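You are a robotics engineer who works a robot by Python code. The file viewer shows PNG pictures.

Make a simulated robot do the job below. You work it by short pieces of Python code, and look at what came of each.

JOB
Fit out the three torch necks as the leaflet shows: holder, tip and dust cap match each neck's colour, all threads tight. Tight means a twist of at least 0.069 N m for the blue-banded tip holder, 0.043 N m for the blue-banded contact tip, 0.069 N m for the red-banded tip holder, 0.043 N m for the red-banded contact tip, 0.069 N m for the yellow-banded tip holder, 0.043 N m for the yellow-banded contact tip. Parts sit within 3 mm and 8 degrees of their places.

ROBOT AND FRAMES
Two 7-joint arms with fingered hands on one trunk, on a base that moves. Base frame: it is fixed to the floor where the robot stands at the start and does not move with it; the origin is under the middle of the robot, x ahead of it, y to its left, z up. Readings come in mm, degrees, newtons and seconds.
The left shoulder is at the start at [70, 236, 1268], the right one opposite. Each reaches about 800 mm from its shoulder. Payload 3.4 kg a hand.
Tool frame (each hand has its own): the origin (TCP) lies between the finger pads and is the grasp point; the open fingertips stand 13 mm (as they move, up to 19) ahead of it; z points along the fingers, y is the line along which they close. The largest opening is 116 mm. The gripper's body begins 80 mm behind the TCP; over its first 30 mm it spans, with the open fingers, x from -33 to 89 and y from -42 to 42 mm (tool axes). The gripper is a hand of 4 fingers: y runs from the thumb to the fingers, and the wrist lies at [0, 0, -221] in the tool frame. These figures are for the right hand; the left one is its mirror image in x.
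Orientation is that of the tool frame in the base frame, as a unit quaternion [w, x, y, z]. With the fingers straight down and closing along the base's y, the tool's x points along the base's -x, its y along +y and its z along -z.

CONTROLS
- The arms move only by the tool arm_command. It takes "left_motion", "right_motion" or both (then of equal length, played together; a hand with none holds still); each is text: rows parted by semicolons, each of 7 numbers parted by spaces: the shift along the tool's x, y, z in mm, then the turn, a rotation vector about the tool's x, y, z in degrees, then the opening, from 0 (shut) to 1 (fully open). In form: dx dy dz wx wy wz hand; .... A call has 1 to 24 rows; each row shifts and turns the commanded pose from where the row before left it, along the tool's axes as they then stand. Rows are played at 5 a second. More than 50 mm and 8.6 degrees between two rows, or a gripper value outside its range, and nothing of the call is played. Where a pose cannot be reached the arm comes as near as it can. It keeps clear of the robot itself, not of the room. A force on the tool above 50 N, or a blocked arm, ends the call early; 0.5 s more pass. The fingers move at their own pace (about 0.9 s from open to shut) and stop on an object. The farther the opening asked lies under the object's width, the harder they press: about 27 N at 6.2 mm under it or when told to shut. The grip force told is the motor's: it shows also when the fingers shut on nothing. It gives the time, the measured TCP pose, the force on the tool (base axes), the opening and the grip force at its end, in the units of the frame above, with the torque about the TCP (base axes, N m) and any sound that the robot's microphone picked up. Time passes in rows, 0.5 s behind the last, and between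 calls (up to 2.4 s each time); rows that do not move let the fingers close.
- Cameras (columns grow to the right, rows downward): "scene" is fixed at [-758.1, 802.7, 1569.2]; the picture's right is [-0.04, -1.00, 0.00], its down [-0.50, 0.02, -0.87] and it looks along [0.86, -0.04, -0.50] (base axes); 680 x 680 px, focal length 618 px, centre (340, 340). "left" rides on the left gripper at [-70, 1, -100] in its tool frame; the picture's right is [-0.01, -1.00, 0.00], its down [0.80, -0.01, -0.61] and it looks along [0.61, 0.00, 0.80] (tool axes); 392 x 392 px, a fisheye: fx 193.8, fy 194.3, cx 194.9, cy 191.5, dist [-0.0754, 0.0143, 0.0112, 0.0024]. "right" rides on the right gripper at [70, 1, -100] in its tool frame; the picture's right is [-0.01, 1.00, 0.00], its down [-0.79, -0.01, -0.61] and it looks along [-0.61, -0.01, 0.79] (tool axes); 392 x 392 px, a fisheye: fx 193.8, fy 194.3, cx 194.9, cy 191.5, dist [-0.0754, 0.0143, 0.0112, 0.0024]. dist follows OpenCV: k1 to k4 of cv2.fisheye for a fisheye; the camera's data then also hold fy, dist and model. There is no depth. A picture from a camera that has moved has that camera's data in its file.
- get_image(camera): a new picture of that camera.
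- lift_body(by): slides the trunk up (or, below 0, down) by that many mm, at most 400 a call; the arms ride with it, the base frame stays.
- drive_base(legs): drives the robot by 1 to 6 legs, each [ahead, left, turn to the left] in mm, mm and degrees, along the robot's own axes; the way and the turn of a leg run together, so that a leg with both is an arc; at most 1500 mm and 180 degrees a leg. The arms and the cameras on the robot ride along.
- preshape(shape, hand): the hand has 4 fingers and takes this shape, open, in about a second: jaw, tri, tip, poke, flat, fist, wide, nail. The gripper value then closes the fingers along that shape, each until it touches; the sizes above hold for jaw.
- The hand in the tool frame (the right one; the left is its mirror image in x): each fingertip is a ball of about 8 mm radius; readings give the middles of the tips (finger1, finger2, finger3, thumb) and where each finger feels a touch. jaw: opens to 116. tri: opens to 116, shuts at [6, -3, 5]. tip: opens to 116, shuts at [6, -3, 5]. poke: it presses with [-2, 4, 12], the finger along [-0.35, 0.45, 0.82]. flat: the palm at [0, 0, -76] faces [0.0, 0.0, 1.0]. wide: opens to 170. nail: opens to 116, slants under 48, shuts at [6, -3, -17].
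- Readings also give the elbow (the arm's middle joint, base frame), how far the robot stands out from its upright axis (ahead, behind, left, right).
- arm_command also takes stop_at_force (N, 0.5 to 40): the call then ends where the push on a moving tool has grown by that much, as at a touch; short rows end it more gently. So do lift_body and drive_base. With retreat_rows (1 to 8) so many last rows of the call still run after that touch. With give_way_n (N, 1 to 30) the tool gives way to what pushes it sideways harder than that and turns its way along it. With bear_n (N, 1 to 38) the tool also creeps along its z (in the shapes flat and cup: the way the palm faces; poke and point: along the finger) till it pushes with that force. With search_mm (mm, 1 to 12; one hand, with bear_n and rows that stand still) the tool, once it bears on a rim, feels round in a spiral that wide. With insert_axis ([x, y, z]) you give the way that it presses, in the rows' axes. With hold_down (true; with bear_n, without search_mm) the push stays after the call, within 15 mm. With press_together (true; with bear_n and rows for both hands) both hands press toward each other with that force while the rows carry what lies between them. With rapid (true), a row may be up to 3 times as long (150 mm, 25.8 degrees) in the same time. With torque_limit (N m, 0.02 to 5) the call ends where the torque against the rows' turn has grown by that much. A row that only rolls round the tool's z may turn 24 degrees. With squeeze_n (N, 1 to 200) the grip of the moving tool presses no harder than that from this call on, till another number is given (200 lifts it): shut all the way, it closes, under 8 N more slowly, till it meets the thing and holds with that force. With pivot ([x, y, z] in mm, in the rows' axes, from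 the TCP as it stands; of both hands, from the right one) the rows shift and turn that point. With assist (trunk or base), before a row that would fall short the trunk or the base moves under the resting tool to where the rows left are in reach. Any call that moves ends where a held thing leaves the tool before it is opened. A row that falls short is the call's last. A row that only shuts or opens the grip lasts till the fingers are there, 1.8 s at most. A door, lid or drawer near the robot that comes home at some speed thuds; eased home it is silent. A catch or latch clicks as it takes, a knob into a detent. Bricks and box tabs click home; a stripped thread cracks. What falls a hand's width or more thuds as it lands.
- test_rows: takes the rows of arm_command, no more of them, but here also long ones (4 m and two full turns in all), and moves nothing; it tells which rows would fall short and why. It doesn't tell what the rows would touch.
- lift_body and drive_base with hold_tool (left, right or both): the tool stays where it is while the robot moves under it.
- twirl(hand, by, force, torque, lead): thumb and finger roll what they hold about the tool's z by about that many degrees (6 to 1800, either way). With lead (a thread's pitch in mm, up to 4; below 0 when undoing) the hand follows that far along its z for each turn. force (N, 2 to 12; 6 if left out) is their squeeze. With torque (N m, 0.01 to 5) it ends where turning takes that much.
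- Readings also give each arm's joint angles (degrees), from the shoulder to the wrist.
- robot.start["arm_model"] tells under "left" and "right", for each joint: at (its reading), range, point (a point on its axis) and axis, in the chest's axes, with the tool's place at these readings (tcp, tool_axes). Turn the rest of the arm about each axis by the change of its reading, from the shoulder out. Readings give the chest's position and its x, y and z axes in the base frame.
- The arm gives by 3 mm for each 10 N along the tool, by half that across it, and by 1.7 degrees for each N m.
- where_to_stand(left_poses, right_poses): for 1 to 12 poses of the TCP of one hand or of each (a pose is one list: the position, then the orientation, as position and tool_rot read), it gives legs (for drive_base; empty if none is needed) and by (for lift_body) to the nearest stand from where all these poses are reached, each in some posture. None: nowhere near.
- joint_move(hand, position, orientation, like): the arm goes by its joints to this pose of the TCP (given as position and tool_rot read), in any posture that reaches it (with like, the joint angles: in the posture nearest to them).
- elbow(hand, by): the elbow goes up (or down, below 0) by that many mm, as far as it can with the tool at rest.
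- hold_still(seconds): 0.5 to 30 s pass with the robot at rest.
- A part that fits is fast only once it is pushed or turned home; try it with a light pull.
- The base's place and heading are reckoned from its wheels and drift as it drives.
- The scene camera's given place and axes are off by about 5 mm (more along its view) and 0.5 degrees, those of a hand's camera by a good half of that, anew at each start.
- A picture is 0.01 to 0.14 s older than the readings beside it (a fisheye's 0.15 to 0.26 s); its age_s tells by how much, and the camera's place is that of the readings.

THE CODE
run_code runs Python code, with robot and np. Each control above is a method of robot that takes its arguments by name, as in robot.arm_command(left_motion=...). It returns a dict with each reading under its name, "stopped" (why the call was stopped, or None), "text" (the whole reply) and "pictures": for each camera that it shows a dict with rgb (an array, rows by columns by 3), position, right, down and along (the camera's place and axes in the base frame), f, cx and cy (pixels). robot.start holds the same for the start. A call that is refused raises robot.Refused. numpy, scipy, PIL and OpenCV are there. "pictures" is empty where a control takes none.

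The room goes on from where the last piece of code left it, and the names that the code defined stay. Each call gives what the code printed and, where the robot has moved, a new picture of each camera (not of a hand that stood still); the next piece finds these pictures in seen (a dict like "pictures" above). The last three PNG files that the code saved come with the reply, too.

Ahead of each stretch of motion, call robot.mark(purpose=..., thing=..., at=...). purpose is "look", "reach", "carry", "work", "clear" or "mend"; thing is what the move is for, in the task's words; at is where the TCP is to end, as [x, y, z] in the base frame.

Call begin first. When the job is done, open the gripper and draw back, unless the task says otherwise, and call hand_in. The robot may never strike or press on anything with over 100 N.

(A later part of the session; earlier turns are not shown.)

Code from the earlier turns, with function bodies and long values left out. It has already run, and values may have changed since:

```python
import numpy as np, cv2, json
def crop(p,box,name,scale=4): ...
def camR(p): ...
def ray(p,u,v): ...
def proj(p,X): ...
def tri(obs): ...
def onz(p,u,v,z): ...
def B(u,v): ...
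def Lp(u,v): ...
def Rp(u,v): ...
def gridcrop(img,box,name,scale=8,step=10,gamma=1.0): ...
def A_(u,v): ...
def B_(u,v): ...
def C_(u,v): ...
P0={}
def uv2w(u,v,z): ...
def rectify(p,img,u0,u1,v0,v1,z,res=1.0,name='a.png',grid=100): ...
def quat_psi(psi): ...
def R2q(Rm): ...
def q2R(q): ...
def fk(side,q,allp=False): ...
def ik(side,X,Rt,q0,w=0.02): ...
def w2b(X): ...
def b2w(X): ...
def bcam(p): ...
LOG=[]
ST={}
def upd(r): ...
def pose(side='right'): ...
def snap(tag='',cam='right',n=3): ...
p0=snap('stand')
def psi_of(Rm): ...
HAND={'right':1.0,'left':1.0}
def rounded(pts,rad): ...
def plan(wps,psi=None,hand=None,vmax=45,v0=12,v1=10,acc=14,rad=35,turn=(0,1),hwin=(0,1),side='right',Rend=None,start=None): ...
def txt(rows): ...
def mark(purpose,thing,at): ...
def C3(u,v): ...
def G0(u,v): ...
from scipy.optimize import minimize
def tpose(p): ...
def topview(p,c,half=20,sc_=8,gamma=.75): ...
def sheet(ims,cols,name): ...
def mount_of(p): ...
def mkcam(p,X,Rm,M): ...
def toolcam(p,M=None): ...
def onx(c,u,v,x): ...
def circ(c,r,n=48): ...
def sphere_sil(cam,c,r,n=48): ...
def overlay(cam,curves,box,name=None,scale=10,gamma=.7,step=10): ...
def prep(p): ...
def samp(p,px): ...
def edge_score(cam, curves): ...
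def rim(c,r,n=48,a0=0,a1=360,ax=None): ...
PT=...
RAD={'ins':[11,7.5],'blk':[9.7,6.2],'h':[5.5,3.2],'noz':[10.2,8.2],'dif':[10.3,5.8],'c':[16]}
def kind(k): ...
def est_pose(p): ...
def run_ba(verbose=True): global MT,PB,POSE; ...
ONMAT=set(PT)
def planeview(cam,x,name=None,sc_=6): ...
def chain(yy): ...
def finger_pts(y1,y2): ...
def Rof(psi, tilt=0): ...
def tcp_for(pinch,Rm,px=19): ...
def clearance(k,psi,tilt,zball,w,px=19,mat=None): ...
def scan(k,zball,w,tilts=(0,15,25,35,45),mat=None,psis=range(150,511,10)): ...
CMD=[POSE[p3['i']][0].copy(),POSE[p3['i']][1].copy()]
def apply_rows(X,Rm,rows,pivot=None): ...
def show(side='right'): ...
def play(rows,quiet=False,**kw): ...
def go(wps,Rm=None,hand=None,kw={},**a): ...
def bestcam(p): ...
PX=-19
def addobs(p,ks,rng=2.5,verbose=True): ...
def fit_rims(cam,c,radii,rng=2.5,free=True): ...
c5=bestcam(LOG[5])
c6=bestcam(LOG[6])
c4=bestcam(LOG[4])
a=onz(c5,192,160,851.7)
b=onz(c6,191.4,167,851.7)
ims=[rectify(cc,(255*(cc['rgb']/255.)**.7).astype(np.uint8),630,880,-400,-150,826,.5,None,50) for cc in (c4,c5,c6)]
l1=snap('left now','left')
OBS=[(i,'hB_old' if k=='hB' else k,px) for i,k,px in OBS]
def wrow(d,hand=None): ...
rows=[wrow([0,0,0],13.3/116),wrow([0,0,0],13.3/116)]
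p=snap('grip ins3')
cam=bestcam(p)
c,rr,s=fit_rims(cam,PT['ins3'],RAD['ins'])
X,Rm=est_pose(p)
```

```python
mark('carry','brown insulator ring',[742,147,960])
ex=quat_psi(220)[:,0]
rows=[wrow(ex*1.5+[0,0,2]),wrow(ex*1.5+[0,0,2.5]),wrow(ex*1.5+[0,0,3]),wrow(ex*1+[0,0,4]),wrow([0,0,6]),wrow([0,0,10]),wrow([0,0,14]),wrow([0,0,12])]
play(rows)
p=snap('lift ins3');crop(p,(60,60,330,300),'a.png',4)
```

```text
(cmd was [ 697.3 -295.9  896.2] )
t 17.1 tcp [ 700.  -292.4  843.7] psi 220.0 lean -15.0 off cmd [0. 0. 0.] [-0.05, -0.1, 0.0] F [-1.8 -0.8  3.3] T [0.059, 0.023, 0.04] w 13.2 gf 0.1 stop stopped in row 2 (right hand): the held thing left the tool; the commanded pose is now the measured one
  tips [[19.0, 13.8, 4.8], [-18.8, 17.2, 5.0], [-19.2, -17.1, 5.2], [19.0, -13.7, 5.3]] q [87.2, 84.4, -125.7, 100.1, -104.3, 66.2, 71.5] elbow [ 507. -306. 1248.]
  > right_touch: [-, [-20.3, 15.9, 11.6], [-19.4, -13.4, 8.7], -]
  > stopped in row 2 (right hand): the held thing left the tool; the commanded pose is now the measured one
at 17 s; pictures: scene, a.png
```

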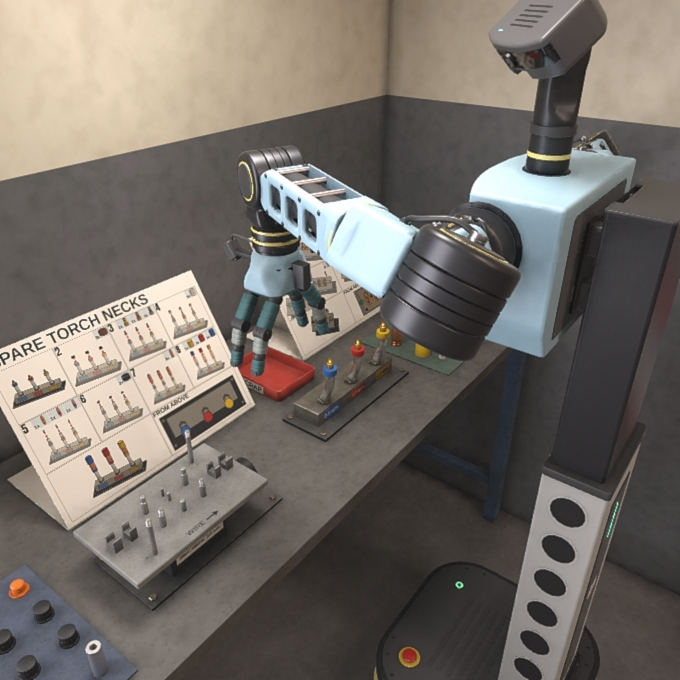

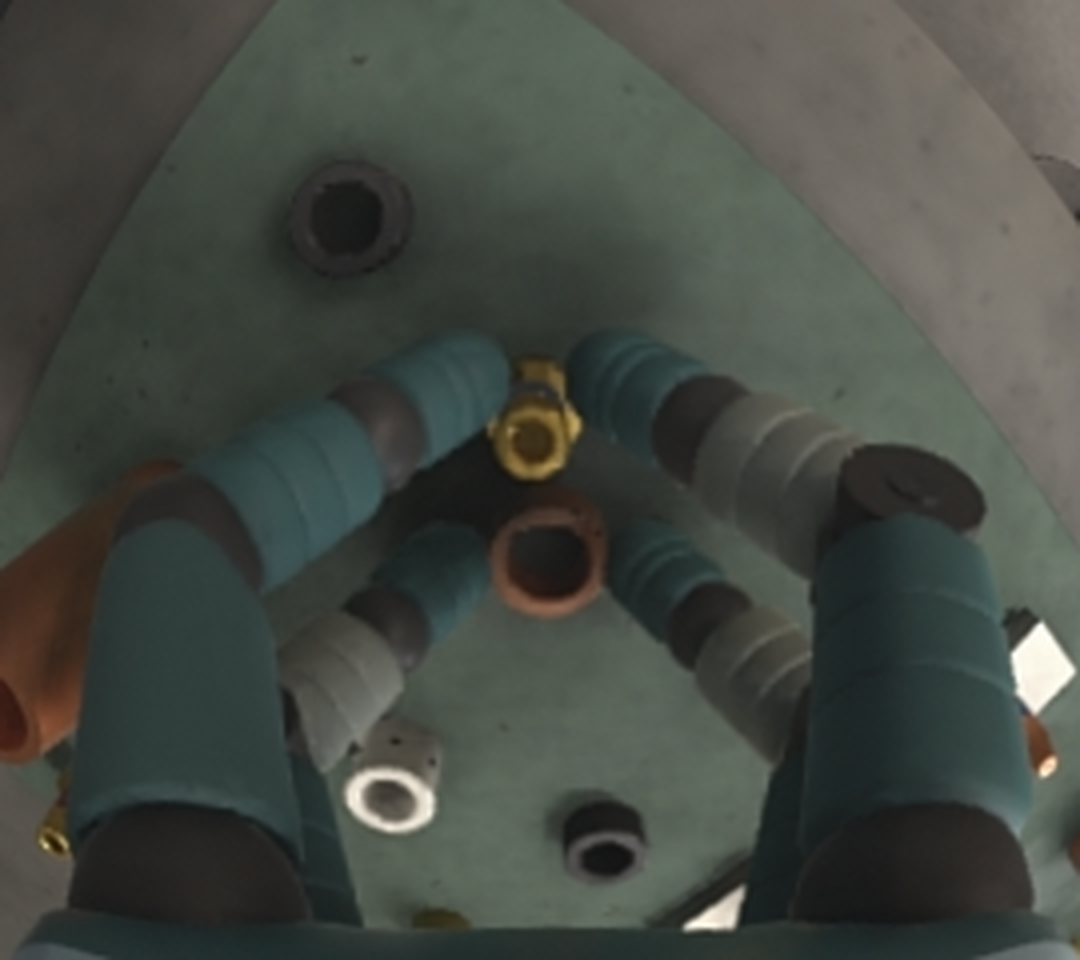

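```python
mark('mend','brown insulator ring',CMD[0])
play([wrow([0,0,0],0),wrow([0,0,0],0)],squeeze_n=7.5)
p=snap('grip2');crop(p,(130,120,260,240),'a.png',7)
if ST['right_gripper_force']>5:
    mark('carry','brown insulator ring',[742,147,960])
    rows=[wrow(ex*1+[0,0,2]),wrow(ex*1+[0,0,2.5]),wrow(ex*1+[0,0,3]),wrow(ex*1+[0,0,4]),wrow([0,0,6]),wrow([0,0,10]),wrow([0,0,14]),wrow([0,0,12])]
    play(rows,squeeze_n=10)
    p=snap('lift ins3');crop(p,(60,60,330,300),'b.png',4)
```

```text
t 18.6 tcp [ 701.1 -292.1  843.1] psi 220.0 lean -15.0 off cmd [ 1.1  0.4 -0.6] [-0.05, -0.1, 0.0] F [-0.8  0.3  1.5] T [0.025, -0.031, 0.04] w 4.6 gf 3.8 stop None
  tips [[18.5, 6.2, 3.6], [-19.5, 16.0, 5.2], [-19.2, -15.8, 5.2], [19.0, -6.0, 3.9]] q [87.1, 84.3, -125.7, 100.1, -104.3, 66.1, 71.5] elbow [ 513. -305. 1247.]
  > right_mean force: [-0.39, -0.79, 2.13]
  > right_touch: [-, [-18.1, 12.2, 7.0], [-16.9, -11.6, 5.1], -]
at 19 s; pictures: scene, right, a.png
```

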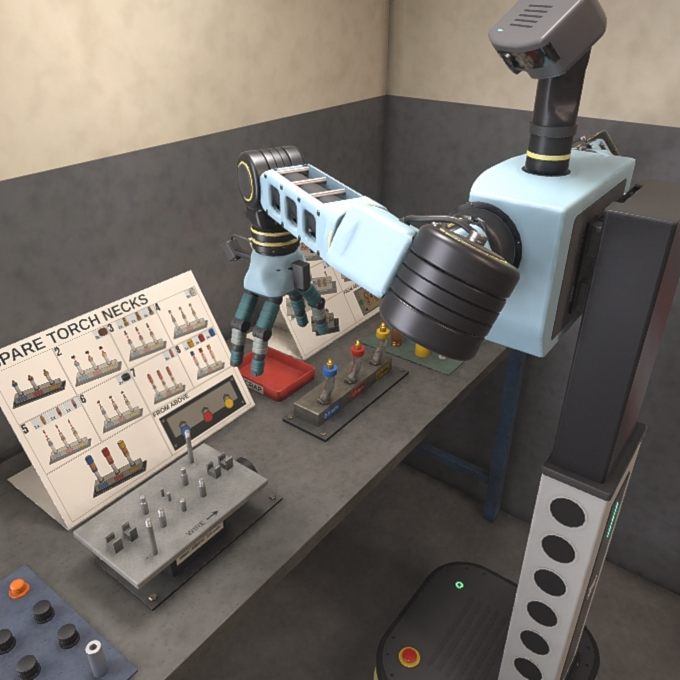

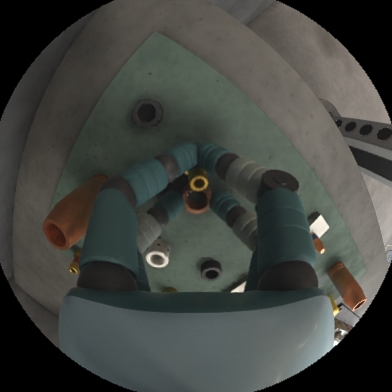

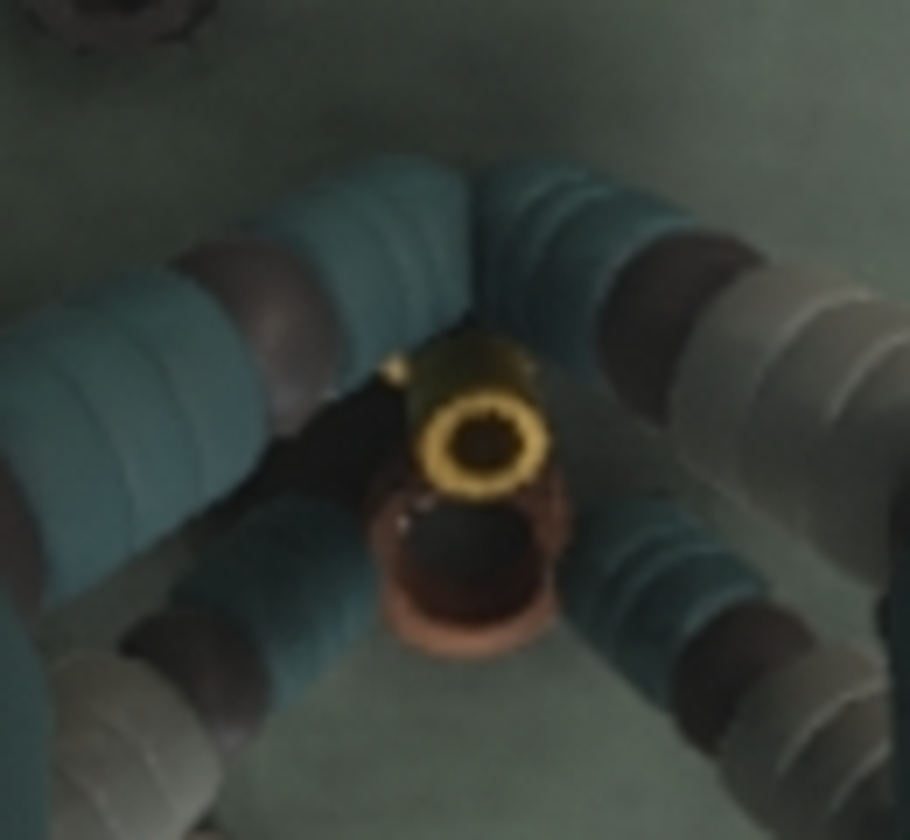

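```python
mark('carry','brown insulator ring',[742,147,960])
rows=[wrow(ex*.5+[0,0,2]),wrow(ex*1+[0,0,2.5]),wrow(ex*1+[0,0,3]),wrow(ex*1+[0,0,4]),wrow([0,0,6]),wrow([0,0,10]),wrow([0,0,14]),wrow([0,0,12])]
play(rows,squeeze_n=14)
p=snap('lift ins3');crop(p,(60,60,330,300),'b.png',4)
```

```text
(cmd was [ 697.3 -294.7  897.2] )
t 19.6 tcp [ 699.6 -293.9  844.2] psi 220.0 lean -15.0 off cmd [0. 0. 0.] [-0.05, -0.1, 0.0] F [-1.3  0.3  0.3] T [0.017, 0.027, 0.01] w 4.7 gf 8.9 stop stopped in row 3 (right hand): the held thing left the tool; the commanded pose is now the measured one
  tips [[19.2, 6.1, 3.0], [-19.5, 16.0, 5.2], [-19.2, -15.8, 5.2], [19.2, -4.2, 2.8]] q [87.2, 84.9, -125.4, 100.6, -104.6, 66.6, 71.6] elbow [ 507. -305. 1248.]
  > right_touch: [-, [-17.2, 11.5, 4.4], [-16.5, -10.8, 4.8], -]
  > stopped in row 3 (right hand): the held thing left the tool; the commanded pose is now the measured one
at 20 s; pictures: scene, b.png
```

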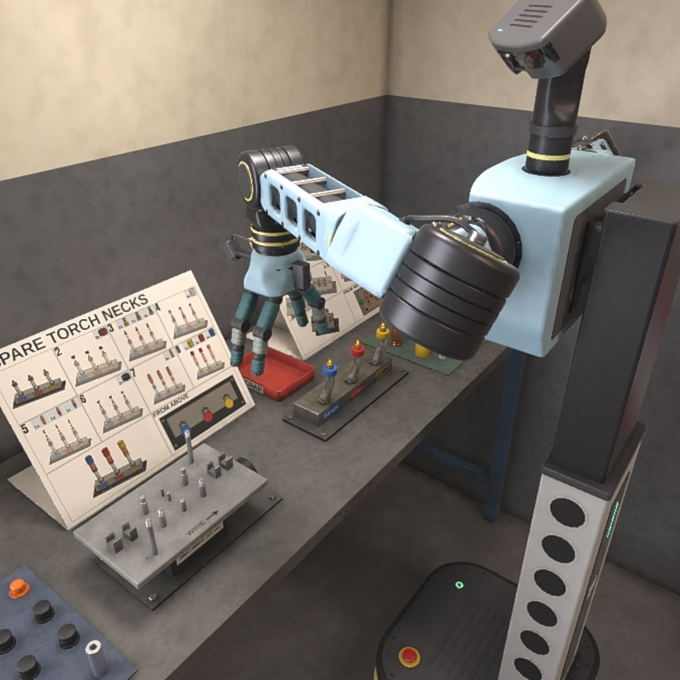

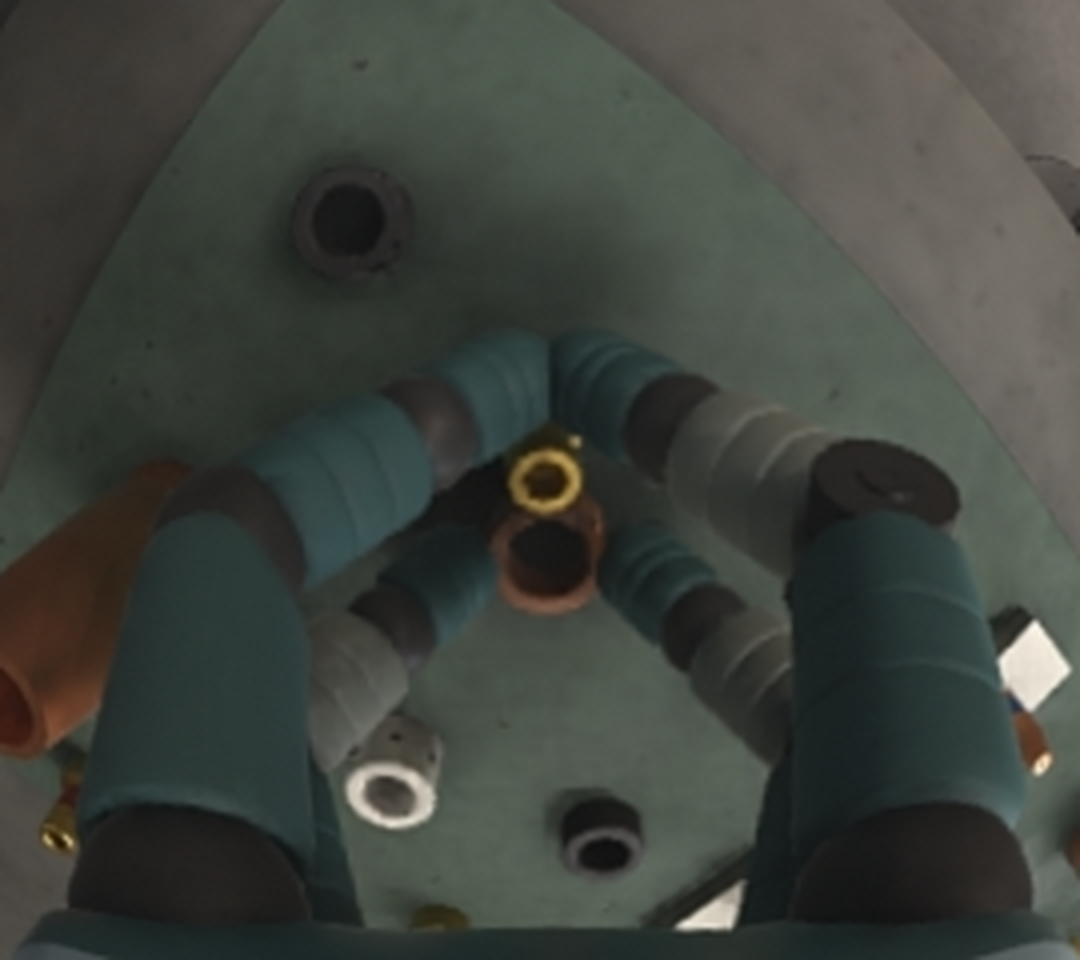

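```python
rows=[wrow(ex*.7+[0,0,2.5]),wrow(ex*1+[0,0,3]),wrow(ex*1+[0,0,4]),wrow([0,0,6]),wrow([0,0,10]),wrow([0,0,14]),wrow([0,0,14])]
play(rows)
p=snap('lift ins3');crop(p,(100,80,300,280),'b.png',5)
```

```text
t 21.6 tcp [ 697.9 -293.9  897.6] psi 220.0 lean -14.9 off cmd [ 0.4  1.8 -0.1] [-0.06, -0.21, 0.01] F [-0.1  0.6 -0.1] T [0.006, -0.008, 0.0] w 5.7 gf 13.8 stop None
  tips [[19.2, 6.1, 3.0], [-19.4, 15.3, 5.6], [-19.1, -15.1, 3.9], [19.2, -4.2, 2.8]] q [91.2, 92.4, -119.2, 107.3, -105.1, 77.0, 68.9] elbow [ 472. -309. 1255.]
  > right_touch: [-, [-16.6, 9.8, 4.9], [-17.3, -10.3, 5.6], -]
at 22 s; pictures: scene, right, b.png
```

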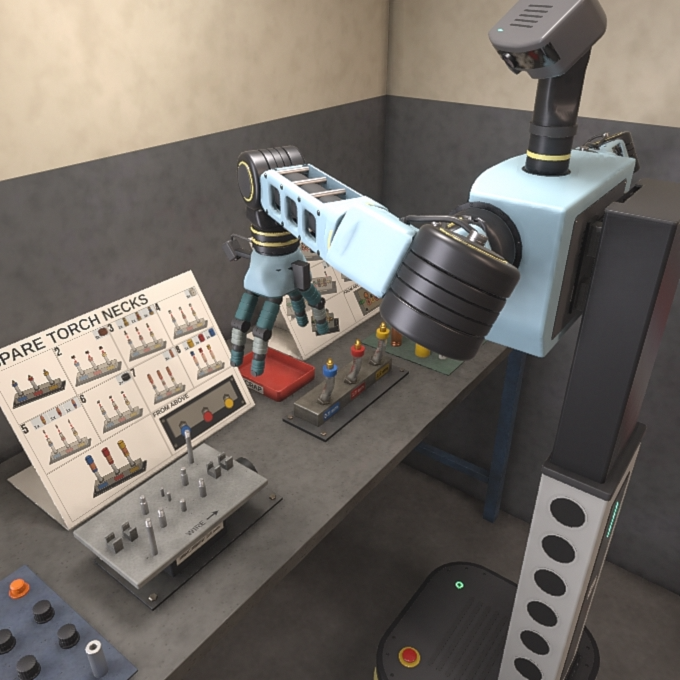

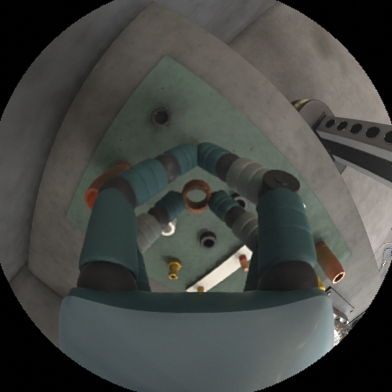

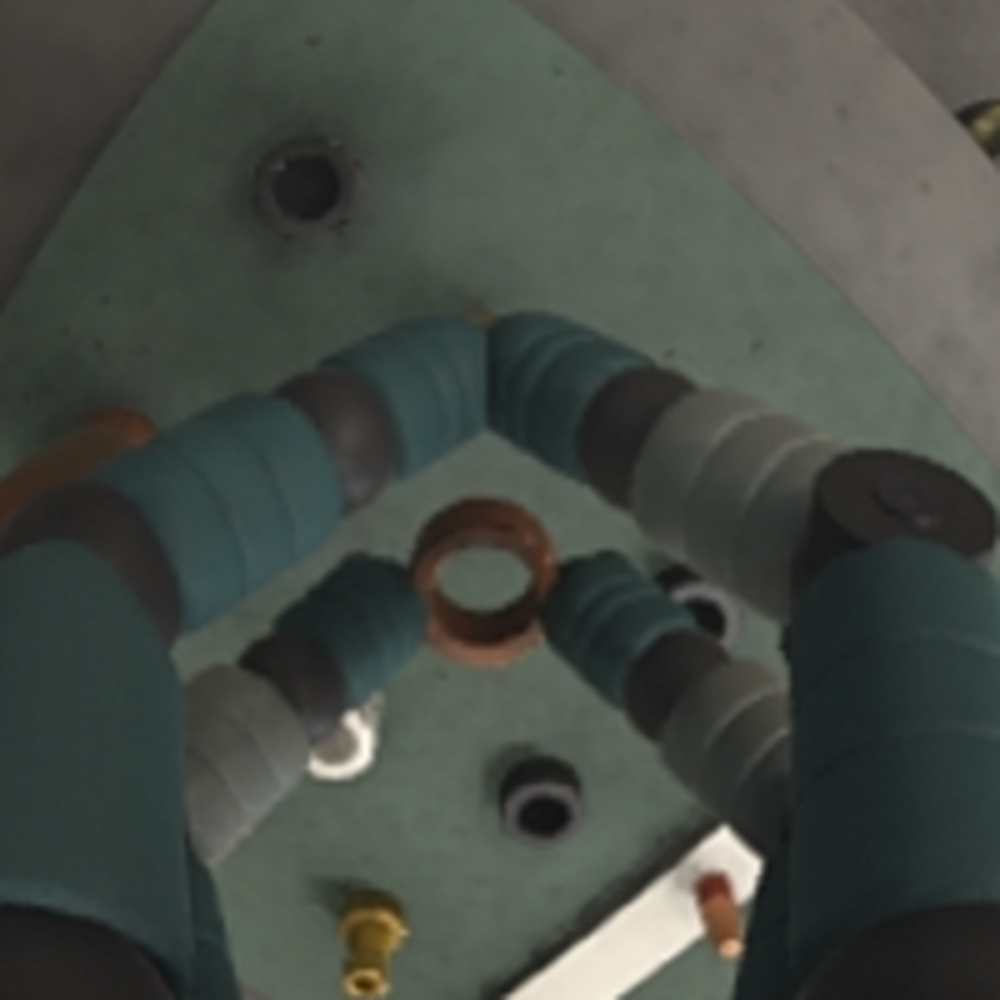

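```python
ONMAT.discard('ins3')
pl=p
cam=bestcam(p0)
for k,uv in {'Y':(164.3,134.8),'R':(207.3,133.7),'B':(249.5,135)}.items():
    c,rr,s=fit_rims(cam,onz(cam,*uv,943),[14.5],free=True);print(k,c,rr,s)
Xn=tcp_for([746,145,1000],CMD[1],PX)
mark('carry','brown insulator ring',Xn-[0,0,45])
go([CMD[0]+[0,10,60],Xn+[-10,-75,15]],v0=20,v1=15,rad=50)
p=snap('way to Y');crop(p,(0,0,392,392),'a.png',3)
```

```text
Y [747.6 144.9 943. ] [14.] 6.495585481824917
R [747.9 234.5 943. ] [14.] 8.231656036809918
B [746.1 322.9 943. ] [14.5] 7.9969120455431915
t 24.4 tcp [ 725.    61.  1025.6] psi 220.0 lean -15.0 off cmd [2.1 1.9 0.9] [-0.16, -0.09, 0.01] F [-0.9 -0.8  0.3] T [-0.001, -0.014, 0.0] w 5.8 gf 14.0 stop None
  tips [[19.2, 6.1, 3.0], [-18.3, 15.3, 4.4], [-19.1, -15.1, 3.9], [19.2, -4.2, 2.8]] q [94.5, 41.2, -99.8, 121.7, -81.4, 94.0, 129.7] elbow [ 685. -191. 1281.]
  > right_touch: [-, [-16.1, 10.2, 5.1], [-17.2, -9.9, 5.0], -]
at 24 s; pictures: scene, right, a.png
```

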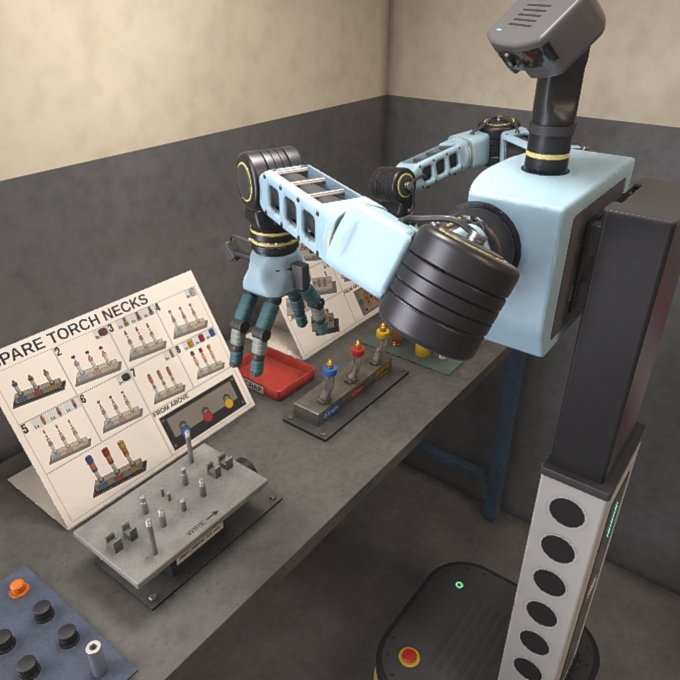

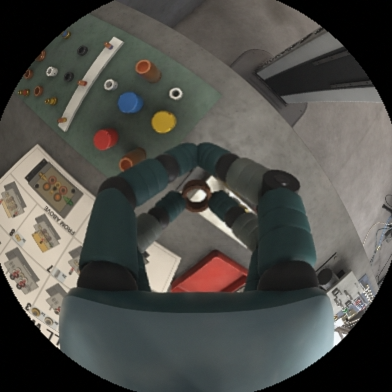

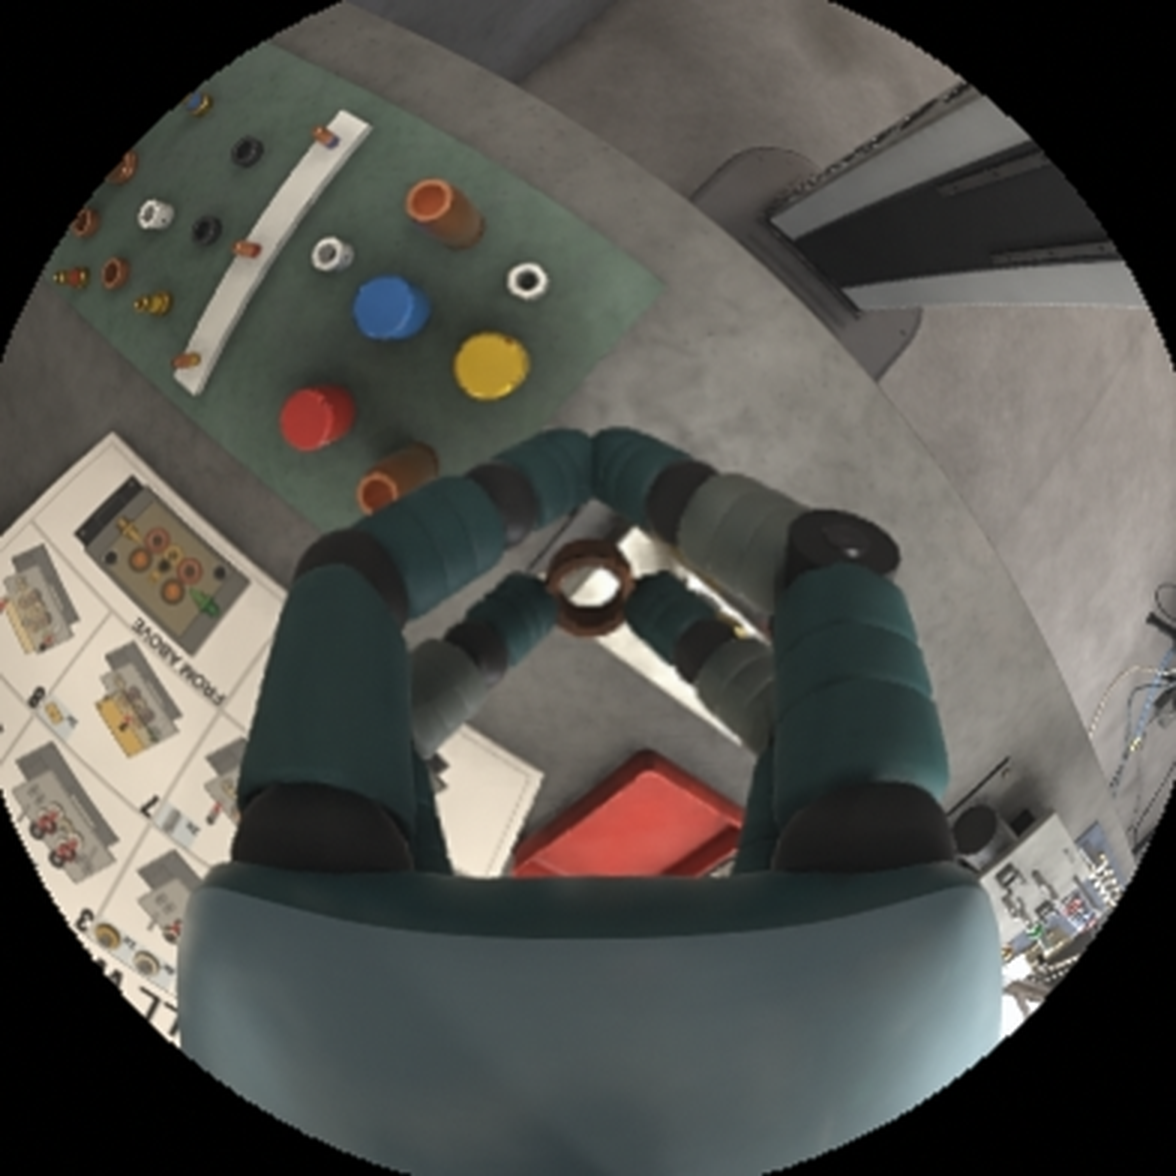

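```python
def frame_of(ax):
    ax=np.array(ax,float);ax/=np.linalg.norm(ax);e1=np.cross([0,1.,0],ax);e1/=np.linalg.norm(e1);return ax,e1,np.cross(ax,e1)
def rim3(c,ax,r,a0=0,a1=360,n=None):
    ax,e1,e2=frame_of(ax);n=n or max(6,int((a1-a0)/7));a=np.radians(np.linspace(a0,a1,n))
    N=np.cos(a)[:,None]*e1+np.sin(a)[:,None]*e2;return np.array(c)+r*N,N
def axis_t(t,s=0): return np.array([np.sin(np.radians(t)),np.sin(np.radians(s)),np.cos(np.radians(t))])  # part's down direction in tool frame
print('world down in tool',CMD[1].T@[0,0,-1])
def ring_curves(c,ax,ro,ri,h):
    b=np.array(c)+frame_of(ax)[0]*h   # angle 0 = toward camera (+x)
    return [rim3(b,ax,ro,-70,70),rim3(c,ax,ri,-60,60),rim3(b,ax,ri,125,235),rim3(c,ax,ro,140,220),rim3(c,ax,ri,120,240)]
def fit_held(p,c0,t0,curves,free_t=True,free_z=False):
    cam=toolcam(p);prep(p);cam['fimg']=p['fimg'];c0=np.array(c0,float);d=axis_t(t0)
    def un(x): return c0+[x[0],x[1],0]+(d*x[3] if free_z else 0),t0+(x[2]*4 if free_t else 0)
    def f(x):
        c,t=un(x);return -edge_score(cam,curves(c,axis_t(t)))
    best=min(([a,b,t,0] for a in np.arange(-3,3.1,.5) for b in np.arange(-1.5,1.6,.5) for t in((-2,-1,0,1,2) if free_t else(0,))),key=f)
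    r=minimize(f,best,method='Nelder-Mead',options=dict(xatol=.01,fatol=1e-4,initial_simplex=np.vstack([best,np.array(best)+np.eye(4)*.3])))
    c,t=un(r.x);return c,t,-r.fun,cam
ims=[]
for pp in(pl,p):
    cf=lambda c,ax:ring_curves(c,ax,10.7,7.5,10.3)
    c,t,s,cam=fit_held(pp,[-17,0,4],15,cf);print(c,t,s,'bottom',c+axis_t(t)*10.3)
    ims.append(overlay(cam,[x[0] for x in cf(c,axis_t(t))],(170,165,225,220),None,11,.55))
sheet(ims,2,'a.png')
```

```text
world down in tool [-0.3 -0.   1. ]
[-14.4   0.3   4. ] -12.863543045892474 6.621651597635361 bottom [-16.7   0.3  14. ]
[-19.2   0.6   4. ] 4.123425754279648 6.811776503606862 bottom [-18.4   0.6  14.3]
at 24 s; pictures: a.png
```

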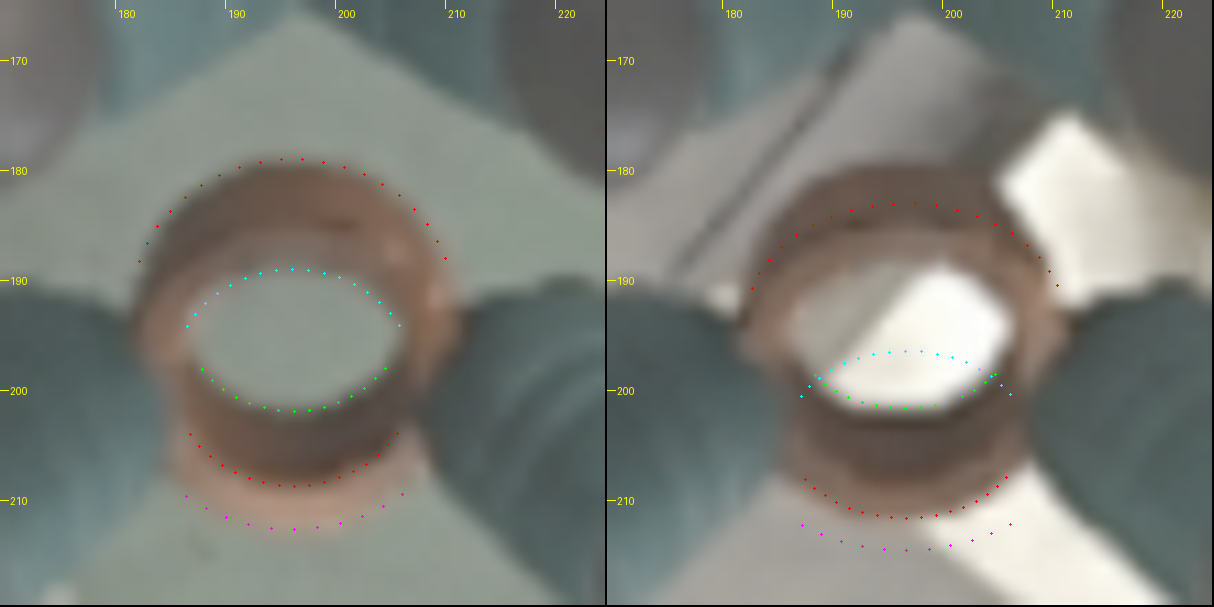

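```python
HB=np.array([-16.7,0.3,14.0])
NK={'Y':np.array([747.3,145,944.]),'R':np.array([747.5,234.5,944.]),'B':np.array([747,323,944.])}
Xh=np.array([*NK['Y'][:2],979])-CMD[1]@HB
CMD[0]=est_pose(p)[0]*.6+CMD[0]*.4
go([Xh+[0,0,18],Xh],v0=15,v1=8,rad=25)
p=snap('hover Y');cam=bestcam(p)
overlay(cam,[circ(NK['Y'],15),circ(NK['Y']+[0,0,19],2)],(160,150,235,220),'a.png',14,.7)
s1=snap('scene','scene');l1=snap('l','left')
gridcrop(s1,(330,270,430,370),'b.png',9)
```

```text
t 26.6 tcp [738.3 135.2 997.8] psi 220.0 lean -15.0 off cmd [ 0.4 -1.5  1. ] [-0.16, -0.09, 0.01] F [-0.  -0.4  0.5] T [-0.046, -0.038, 0.0] w 5.8 gf 14.3 stop None
  tips [[19.2, 6.1, 3.0], [-18.3, 15.3, 4.4], [-19.1, -15.1, 3.9], [19.2, -4.2, 2.8]] q [91.0, 24.3, -100.8, 108.9, -82.3, 90.7, 133.7] elbow [ 722. -123. 1266.]
  > right_touch: [-, [-16.9, 9.9, 4.6], [-16.9, -10.1, 5.0], -]
at 27 s; pictures: scene, right, a.png, b.png
```

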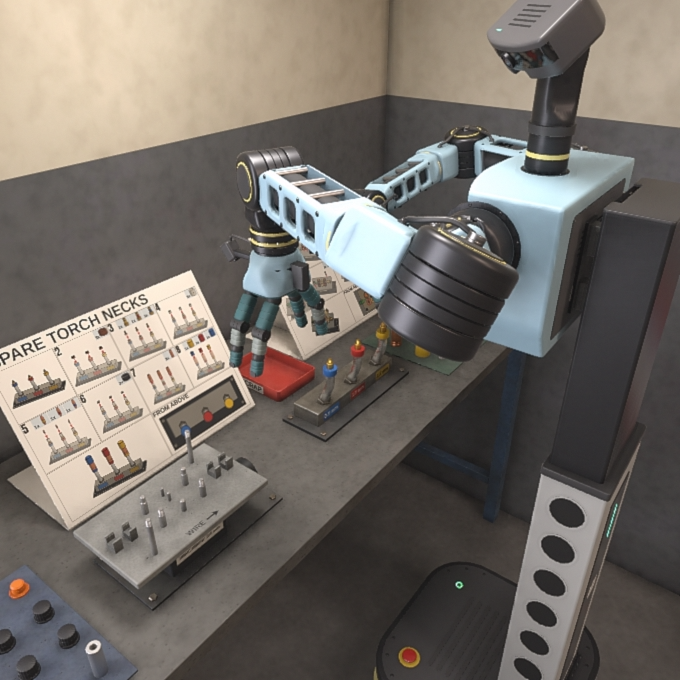

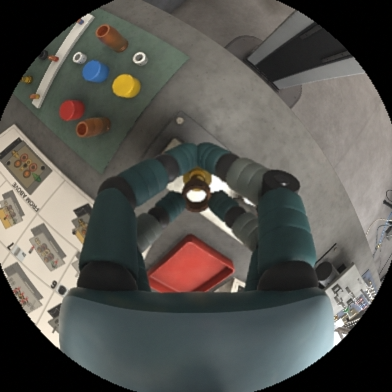

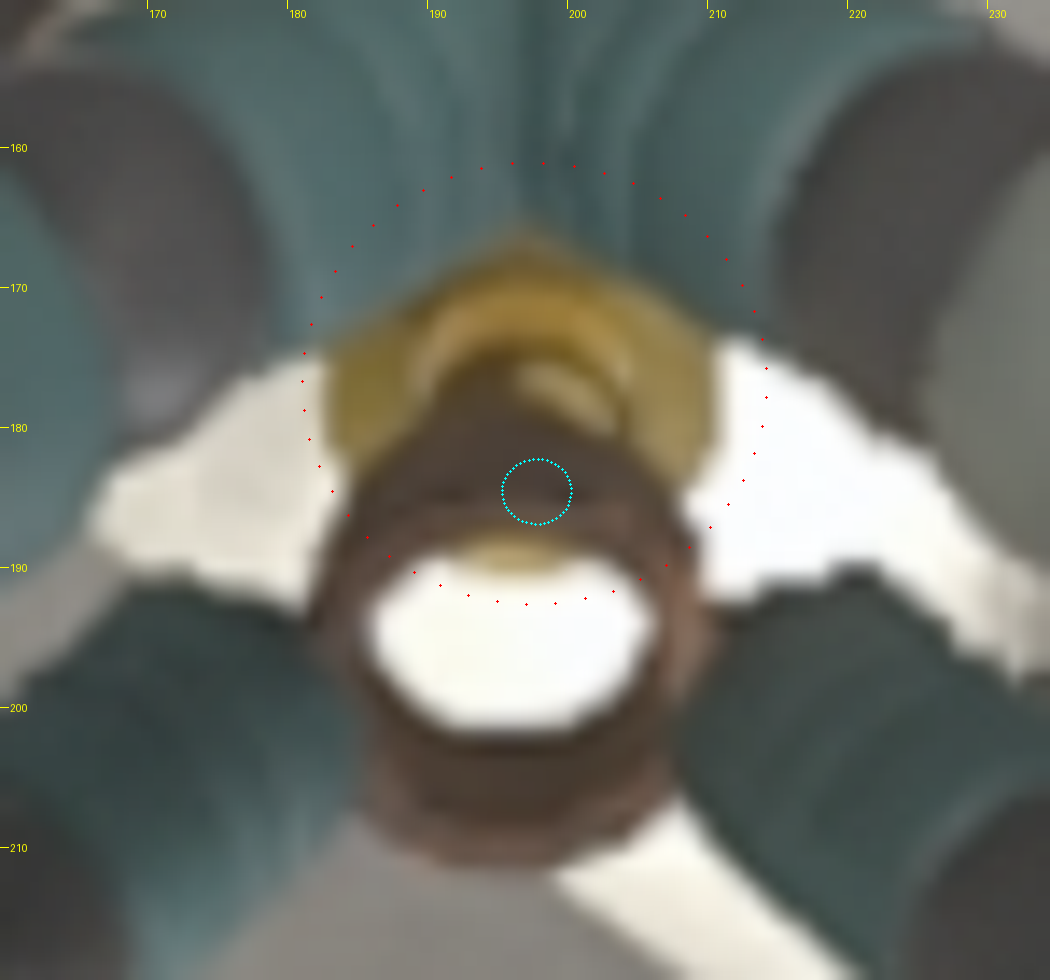

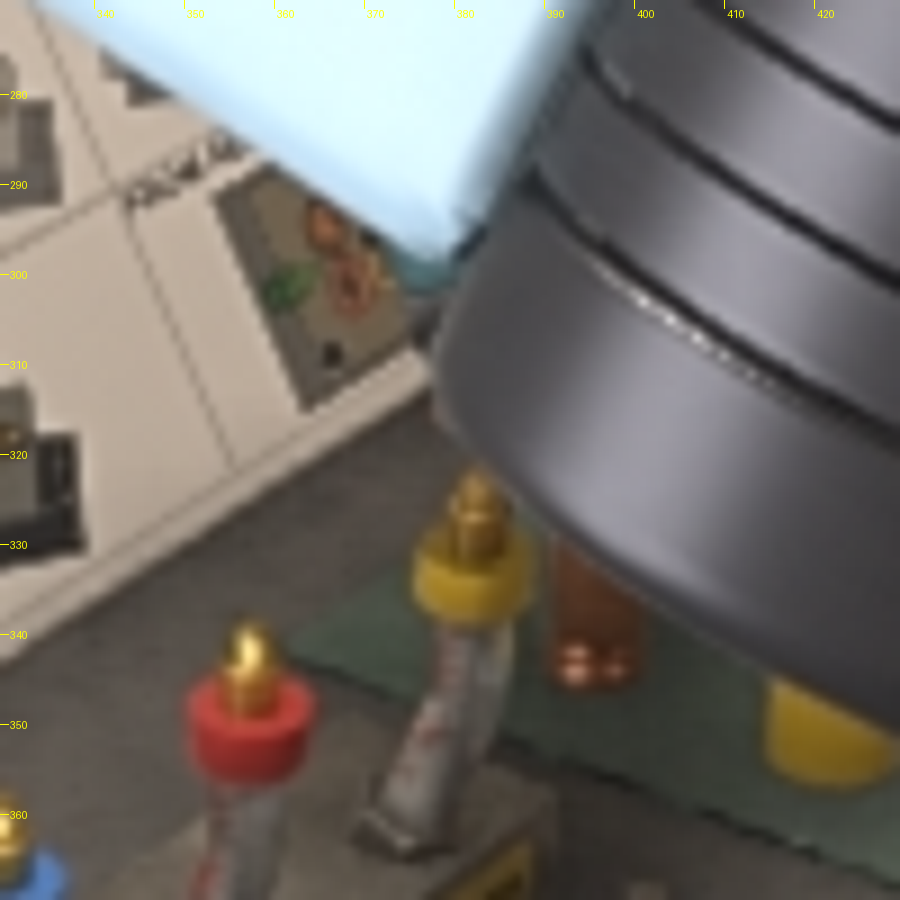

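```python
X,Rm=est_pose(p);cc=onz(cam,196.6,176.9,944);hb=X+Rm@HB;print(cc,hb)
d=np.array([*(cc-hb)[:2],959-hb[2]]);print(d)
go([CMD[0]+[d[0],d[1],-8],CMD[0]+d],v0=8,v1=4,acc=3,rad=4,kw=dict(stop_at_force=3))
p=snap('in Y');cam=bestcam(p);X,Rm=est_pose(p);print('ring bottom',X+Rm@HB)
overlay(cam,[circ(cc,13.7),circ(cc+[0,0,19],2),circ(cc+[0,0,10],6.7),circ(X+Rm@HB,7.5)],(160,150,235,220),'a.png',14,.7)
```

```text
[747.6 144.  944. ] [748.1 144.  979.9]
[ -0.5   0.  -20.9]
t 27.9 tcp [738.4 135.6 974.9] psi 220.0 lean -15.0 off cmd [ 1.  -1.1 -1. ] [-0.16, -0.09, 0.01] F [-0.3 -0.1 -0.2] T [0.014, -0.001, 0.0] w 5.8 gf 14.3 stop None
  tips [[19.2, 6.1, 3.0], [-18.3, 15.3, 4.4], [-19.1, -15.1, 3.9], [19.2, -4.2, 2.8]] q [88.9, 23.8, -102.6, 108.0, -84.8, 88.8, 133.5] elbow [ 720. -123. 1256.]
  > right_touch: [-, [-16.7, 10.4, 5.3], [-17.2, -9.6, 4.9], -]
ring bottom [747.6 144.7 957.5]
at 28 s; pictures: scene, right, a.png
```

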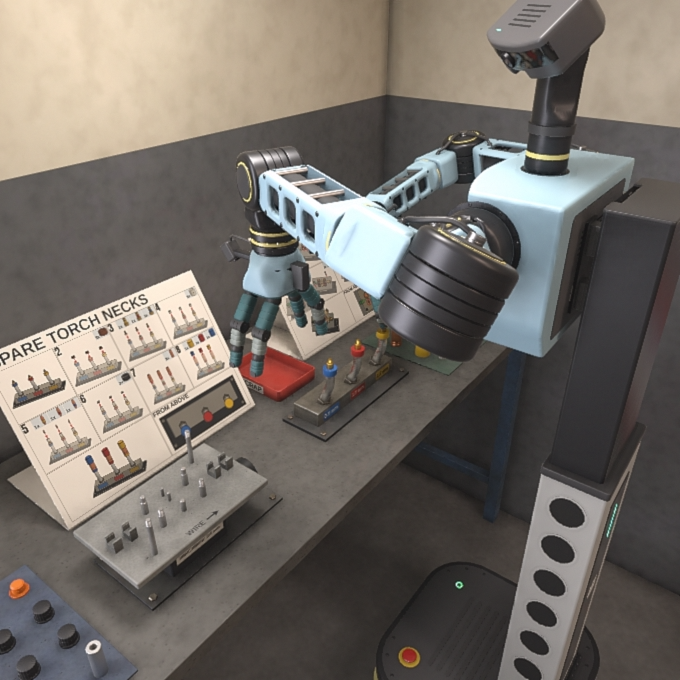

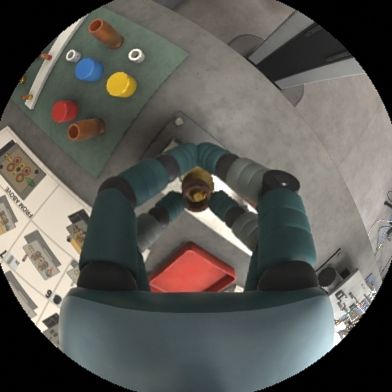

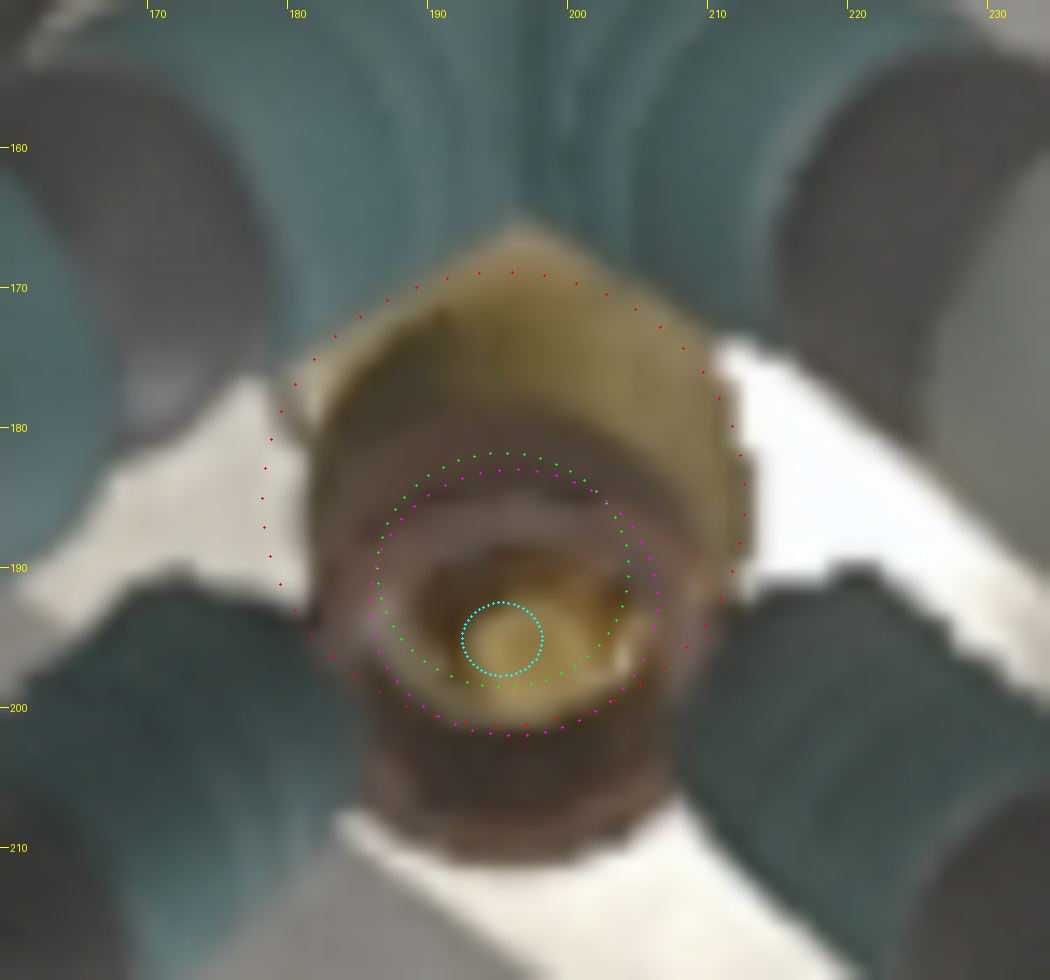

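```python
ey=CMD[1][:,1]
rows=[wrow(ey*.7+[0,0,-2])]+[wrow([0,0,-2.5])]*7
play(rows,stop_at_force=3)
p=snap('seat Y');cam=bestcam(p);X,Rm=est_pose(p);print('ring bottom',X+Rm@HB)
overlay(cam,[circ(cc,12.7),circ(cc+[0,0,19],2)],(160,150,235,220),'a.png',14,.7)
```

```text
(cmd was [737.  137.3 956.4] )
t 29.9 tcp [736.9 137.5 964.7] psi 220.0 lean -14.9 off cmd [0. 0. 0.] [-0.06, -0.21, 0.01] F [ 1.3 -0.3  1. ] T [0.032, -0.039, -0.04] w 5.8 gf 14.7 stop stopped in row 8 (right hand): the force on the tool changed by as much as was asked; the commanded pose now lies on the row's line, as far along as the tool got
  tips [[19.2, 6.1, 3.0], [-18.3, 15.3, 4.4], [-19.1, -15.1, 3.9], [19.2, -4.2, 2.8]] q [87.8, 23.4, -103.5, 107.6, -86.1, 87.7, 133.6] elbow [ 723. -115. 1251.]
  > right_touch: [-, [-16.8, 10.3, 5.1], [-17.1, -10.8, 4.9], -]
  > stopped in row 8 (right hand): the force on the tool changed by as much as was asked; the commanded pose now lies on the row's line, as far along as the tool got
ring bottom [747.2 146.2 946.5]
at 30 s; pictures: scene, right, a.png
```

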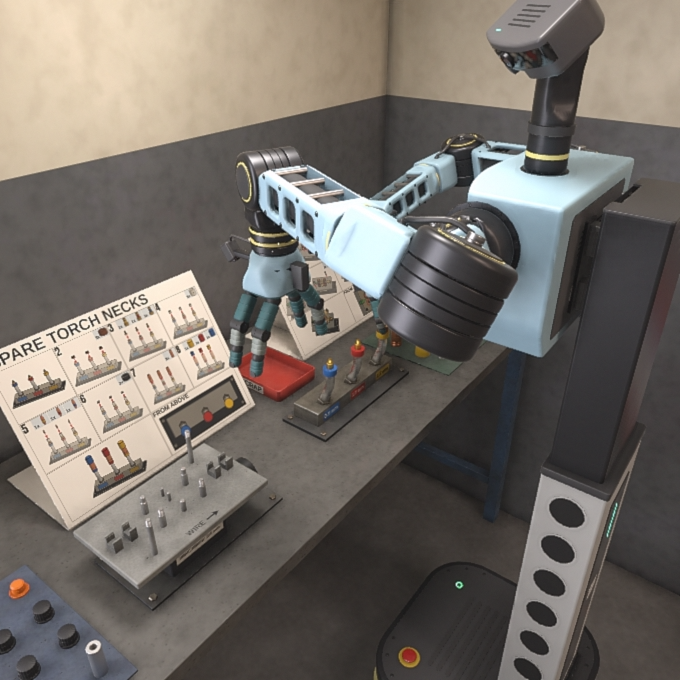

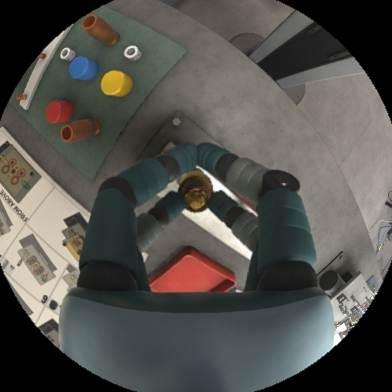

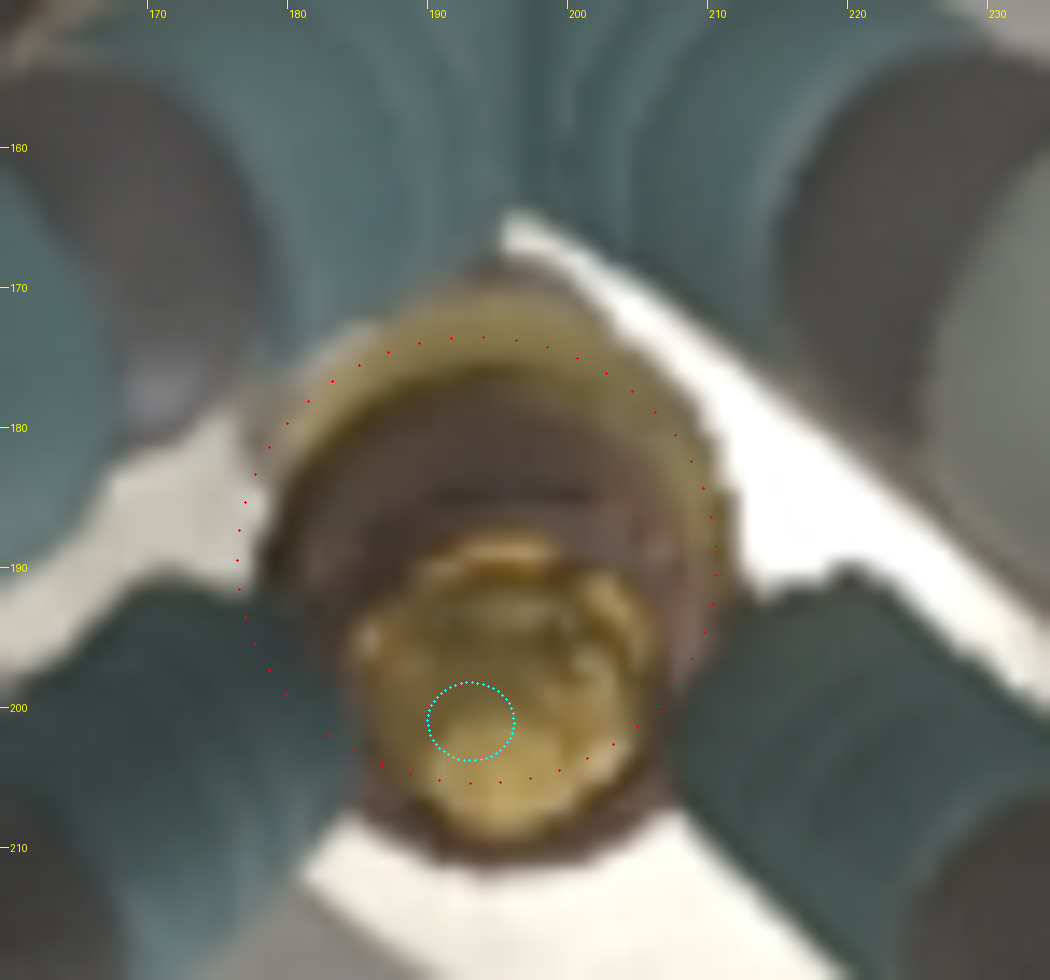

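```python
def down_ax(): return [float(x) for x in CMD[1].T@[0,0,-1]]
mark('work','brown insulator ring',CMD[0])
play([wrow([0,0,0])]*5,bear_n=8,insert_axis=down_ax())
p=snap('press Y');cam=bestcam(p);X,Rm=est_pose(p);print('ring bottom',X+Rm@HB)
overlay(cam,[],(160,150,235,220),'a.png',14,.7)
```

```text
(cmd was [736.9 137.5 964.7] )
t 31.1 tcp [736.8 137.5 960.7] psi 219.9 lean -14.6 off cmd [0. 0. 0.] [0.16, -0.36, -0.08] F [2.3 0.1 6.2] T [0.09, -0.094, -0.07] w 5.9 gf 13.9 stop None
  tips [[19.2, 6.1, 3.0], [-18.3, 15.3, 4.4], [-19.1, -15.1, 3.9], [19.2, -4.2, 2.8]] q [87.6, 23.3, -103.6, 107.4, -86.5, 87.4, 133.6] elbow [ 725. -119. 1250.]
  > right_mean force: [1.06, 1.09, 5.55]
  > right_touch: [-, [-17.2, 10.0, 4.8], [-16.4, -10.1, 4.9], -]
ring bottom [746.5 146.6 943.4]
at 31 s; pictures: scene, a.png
```

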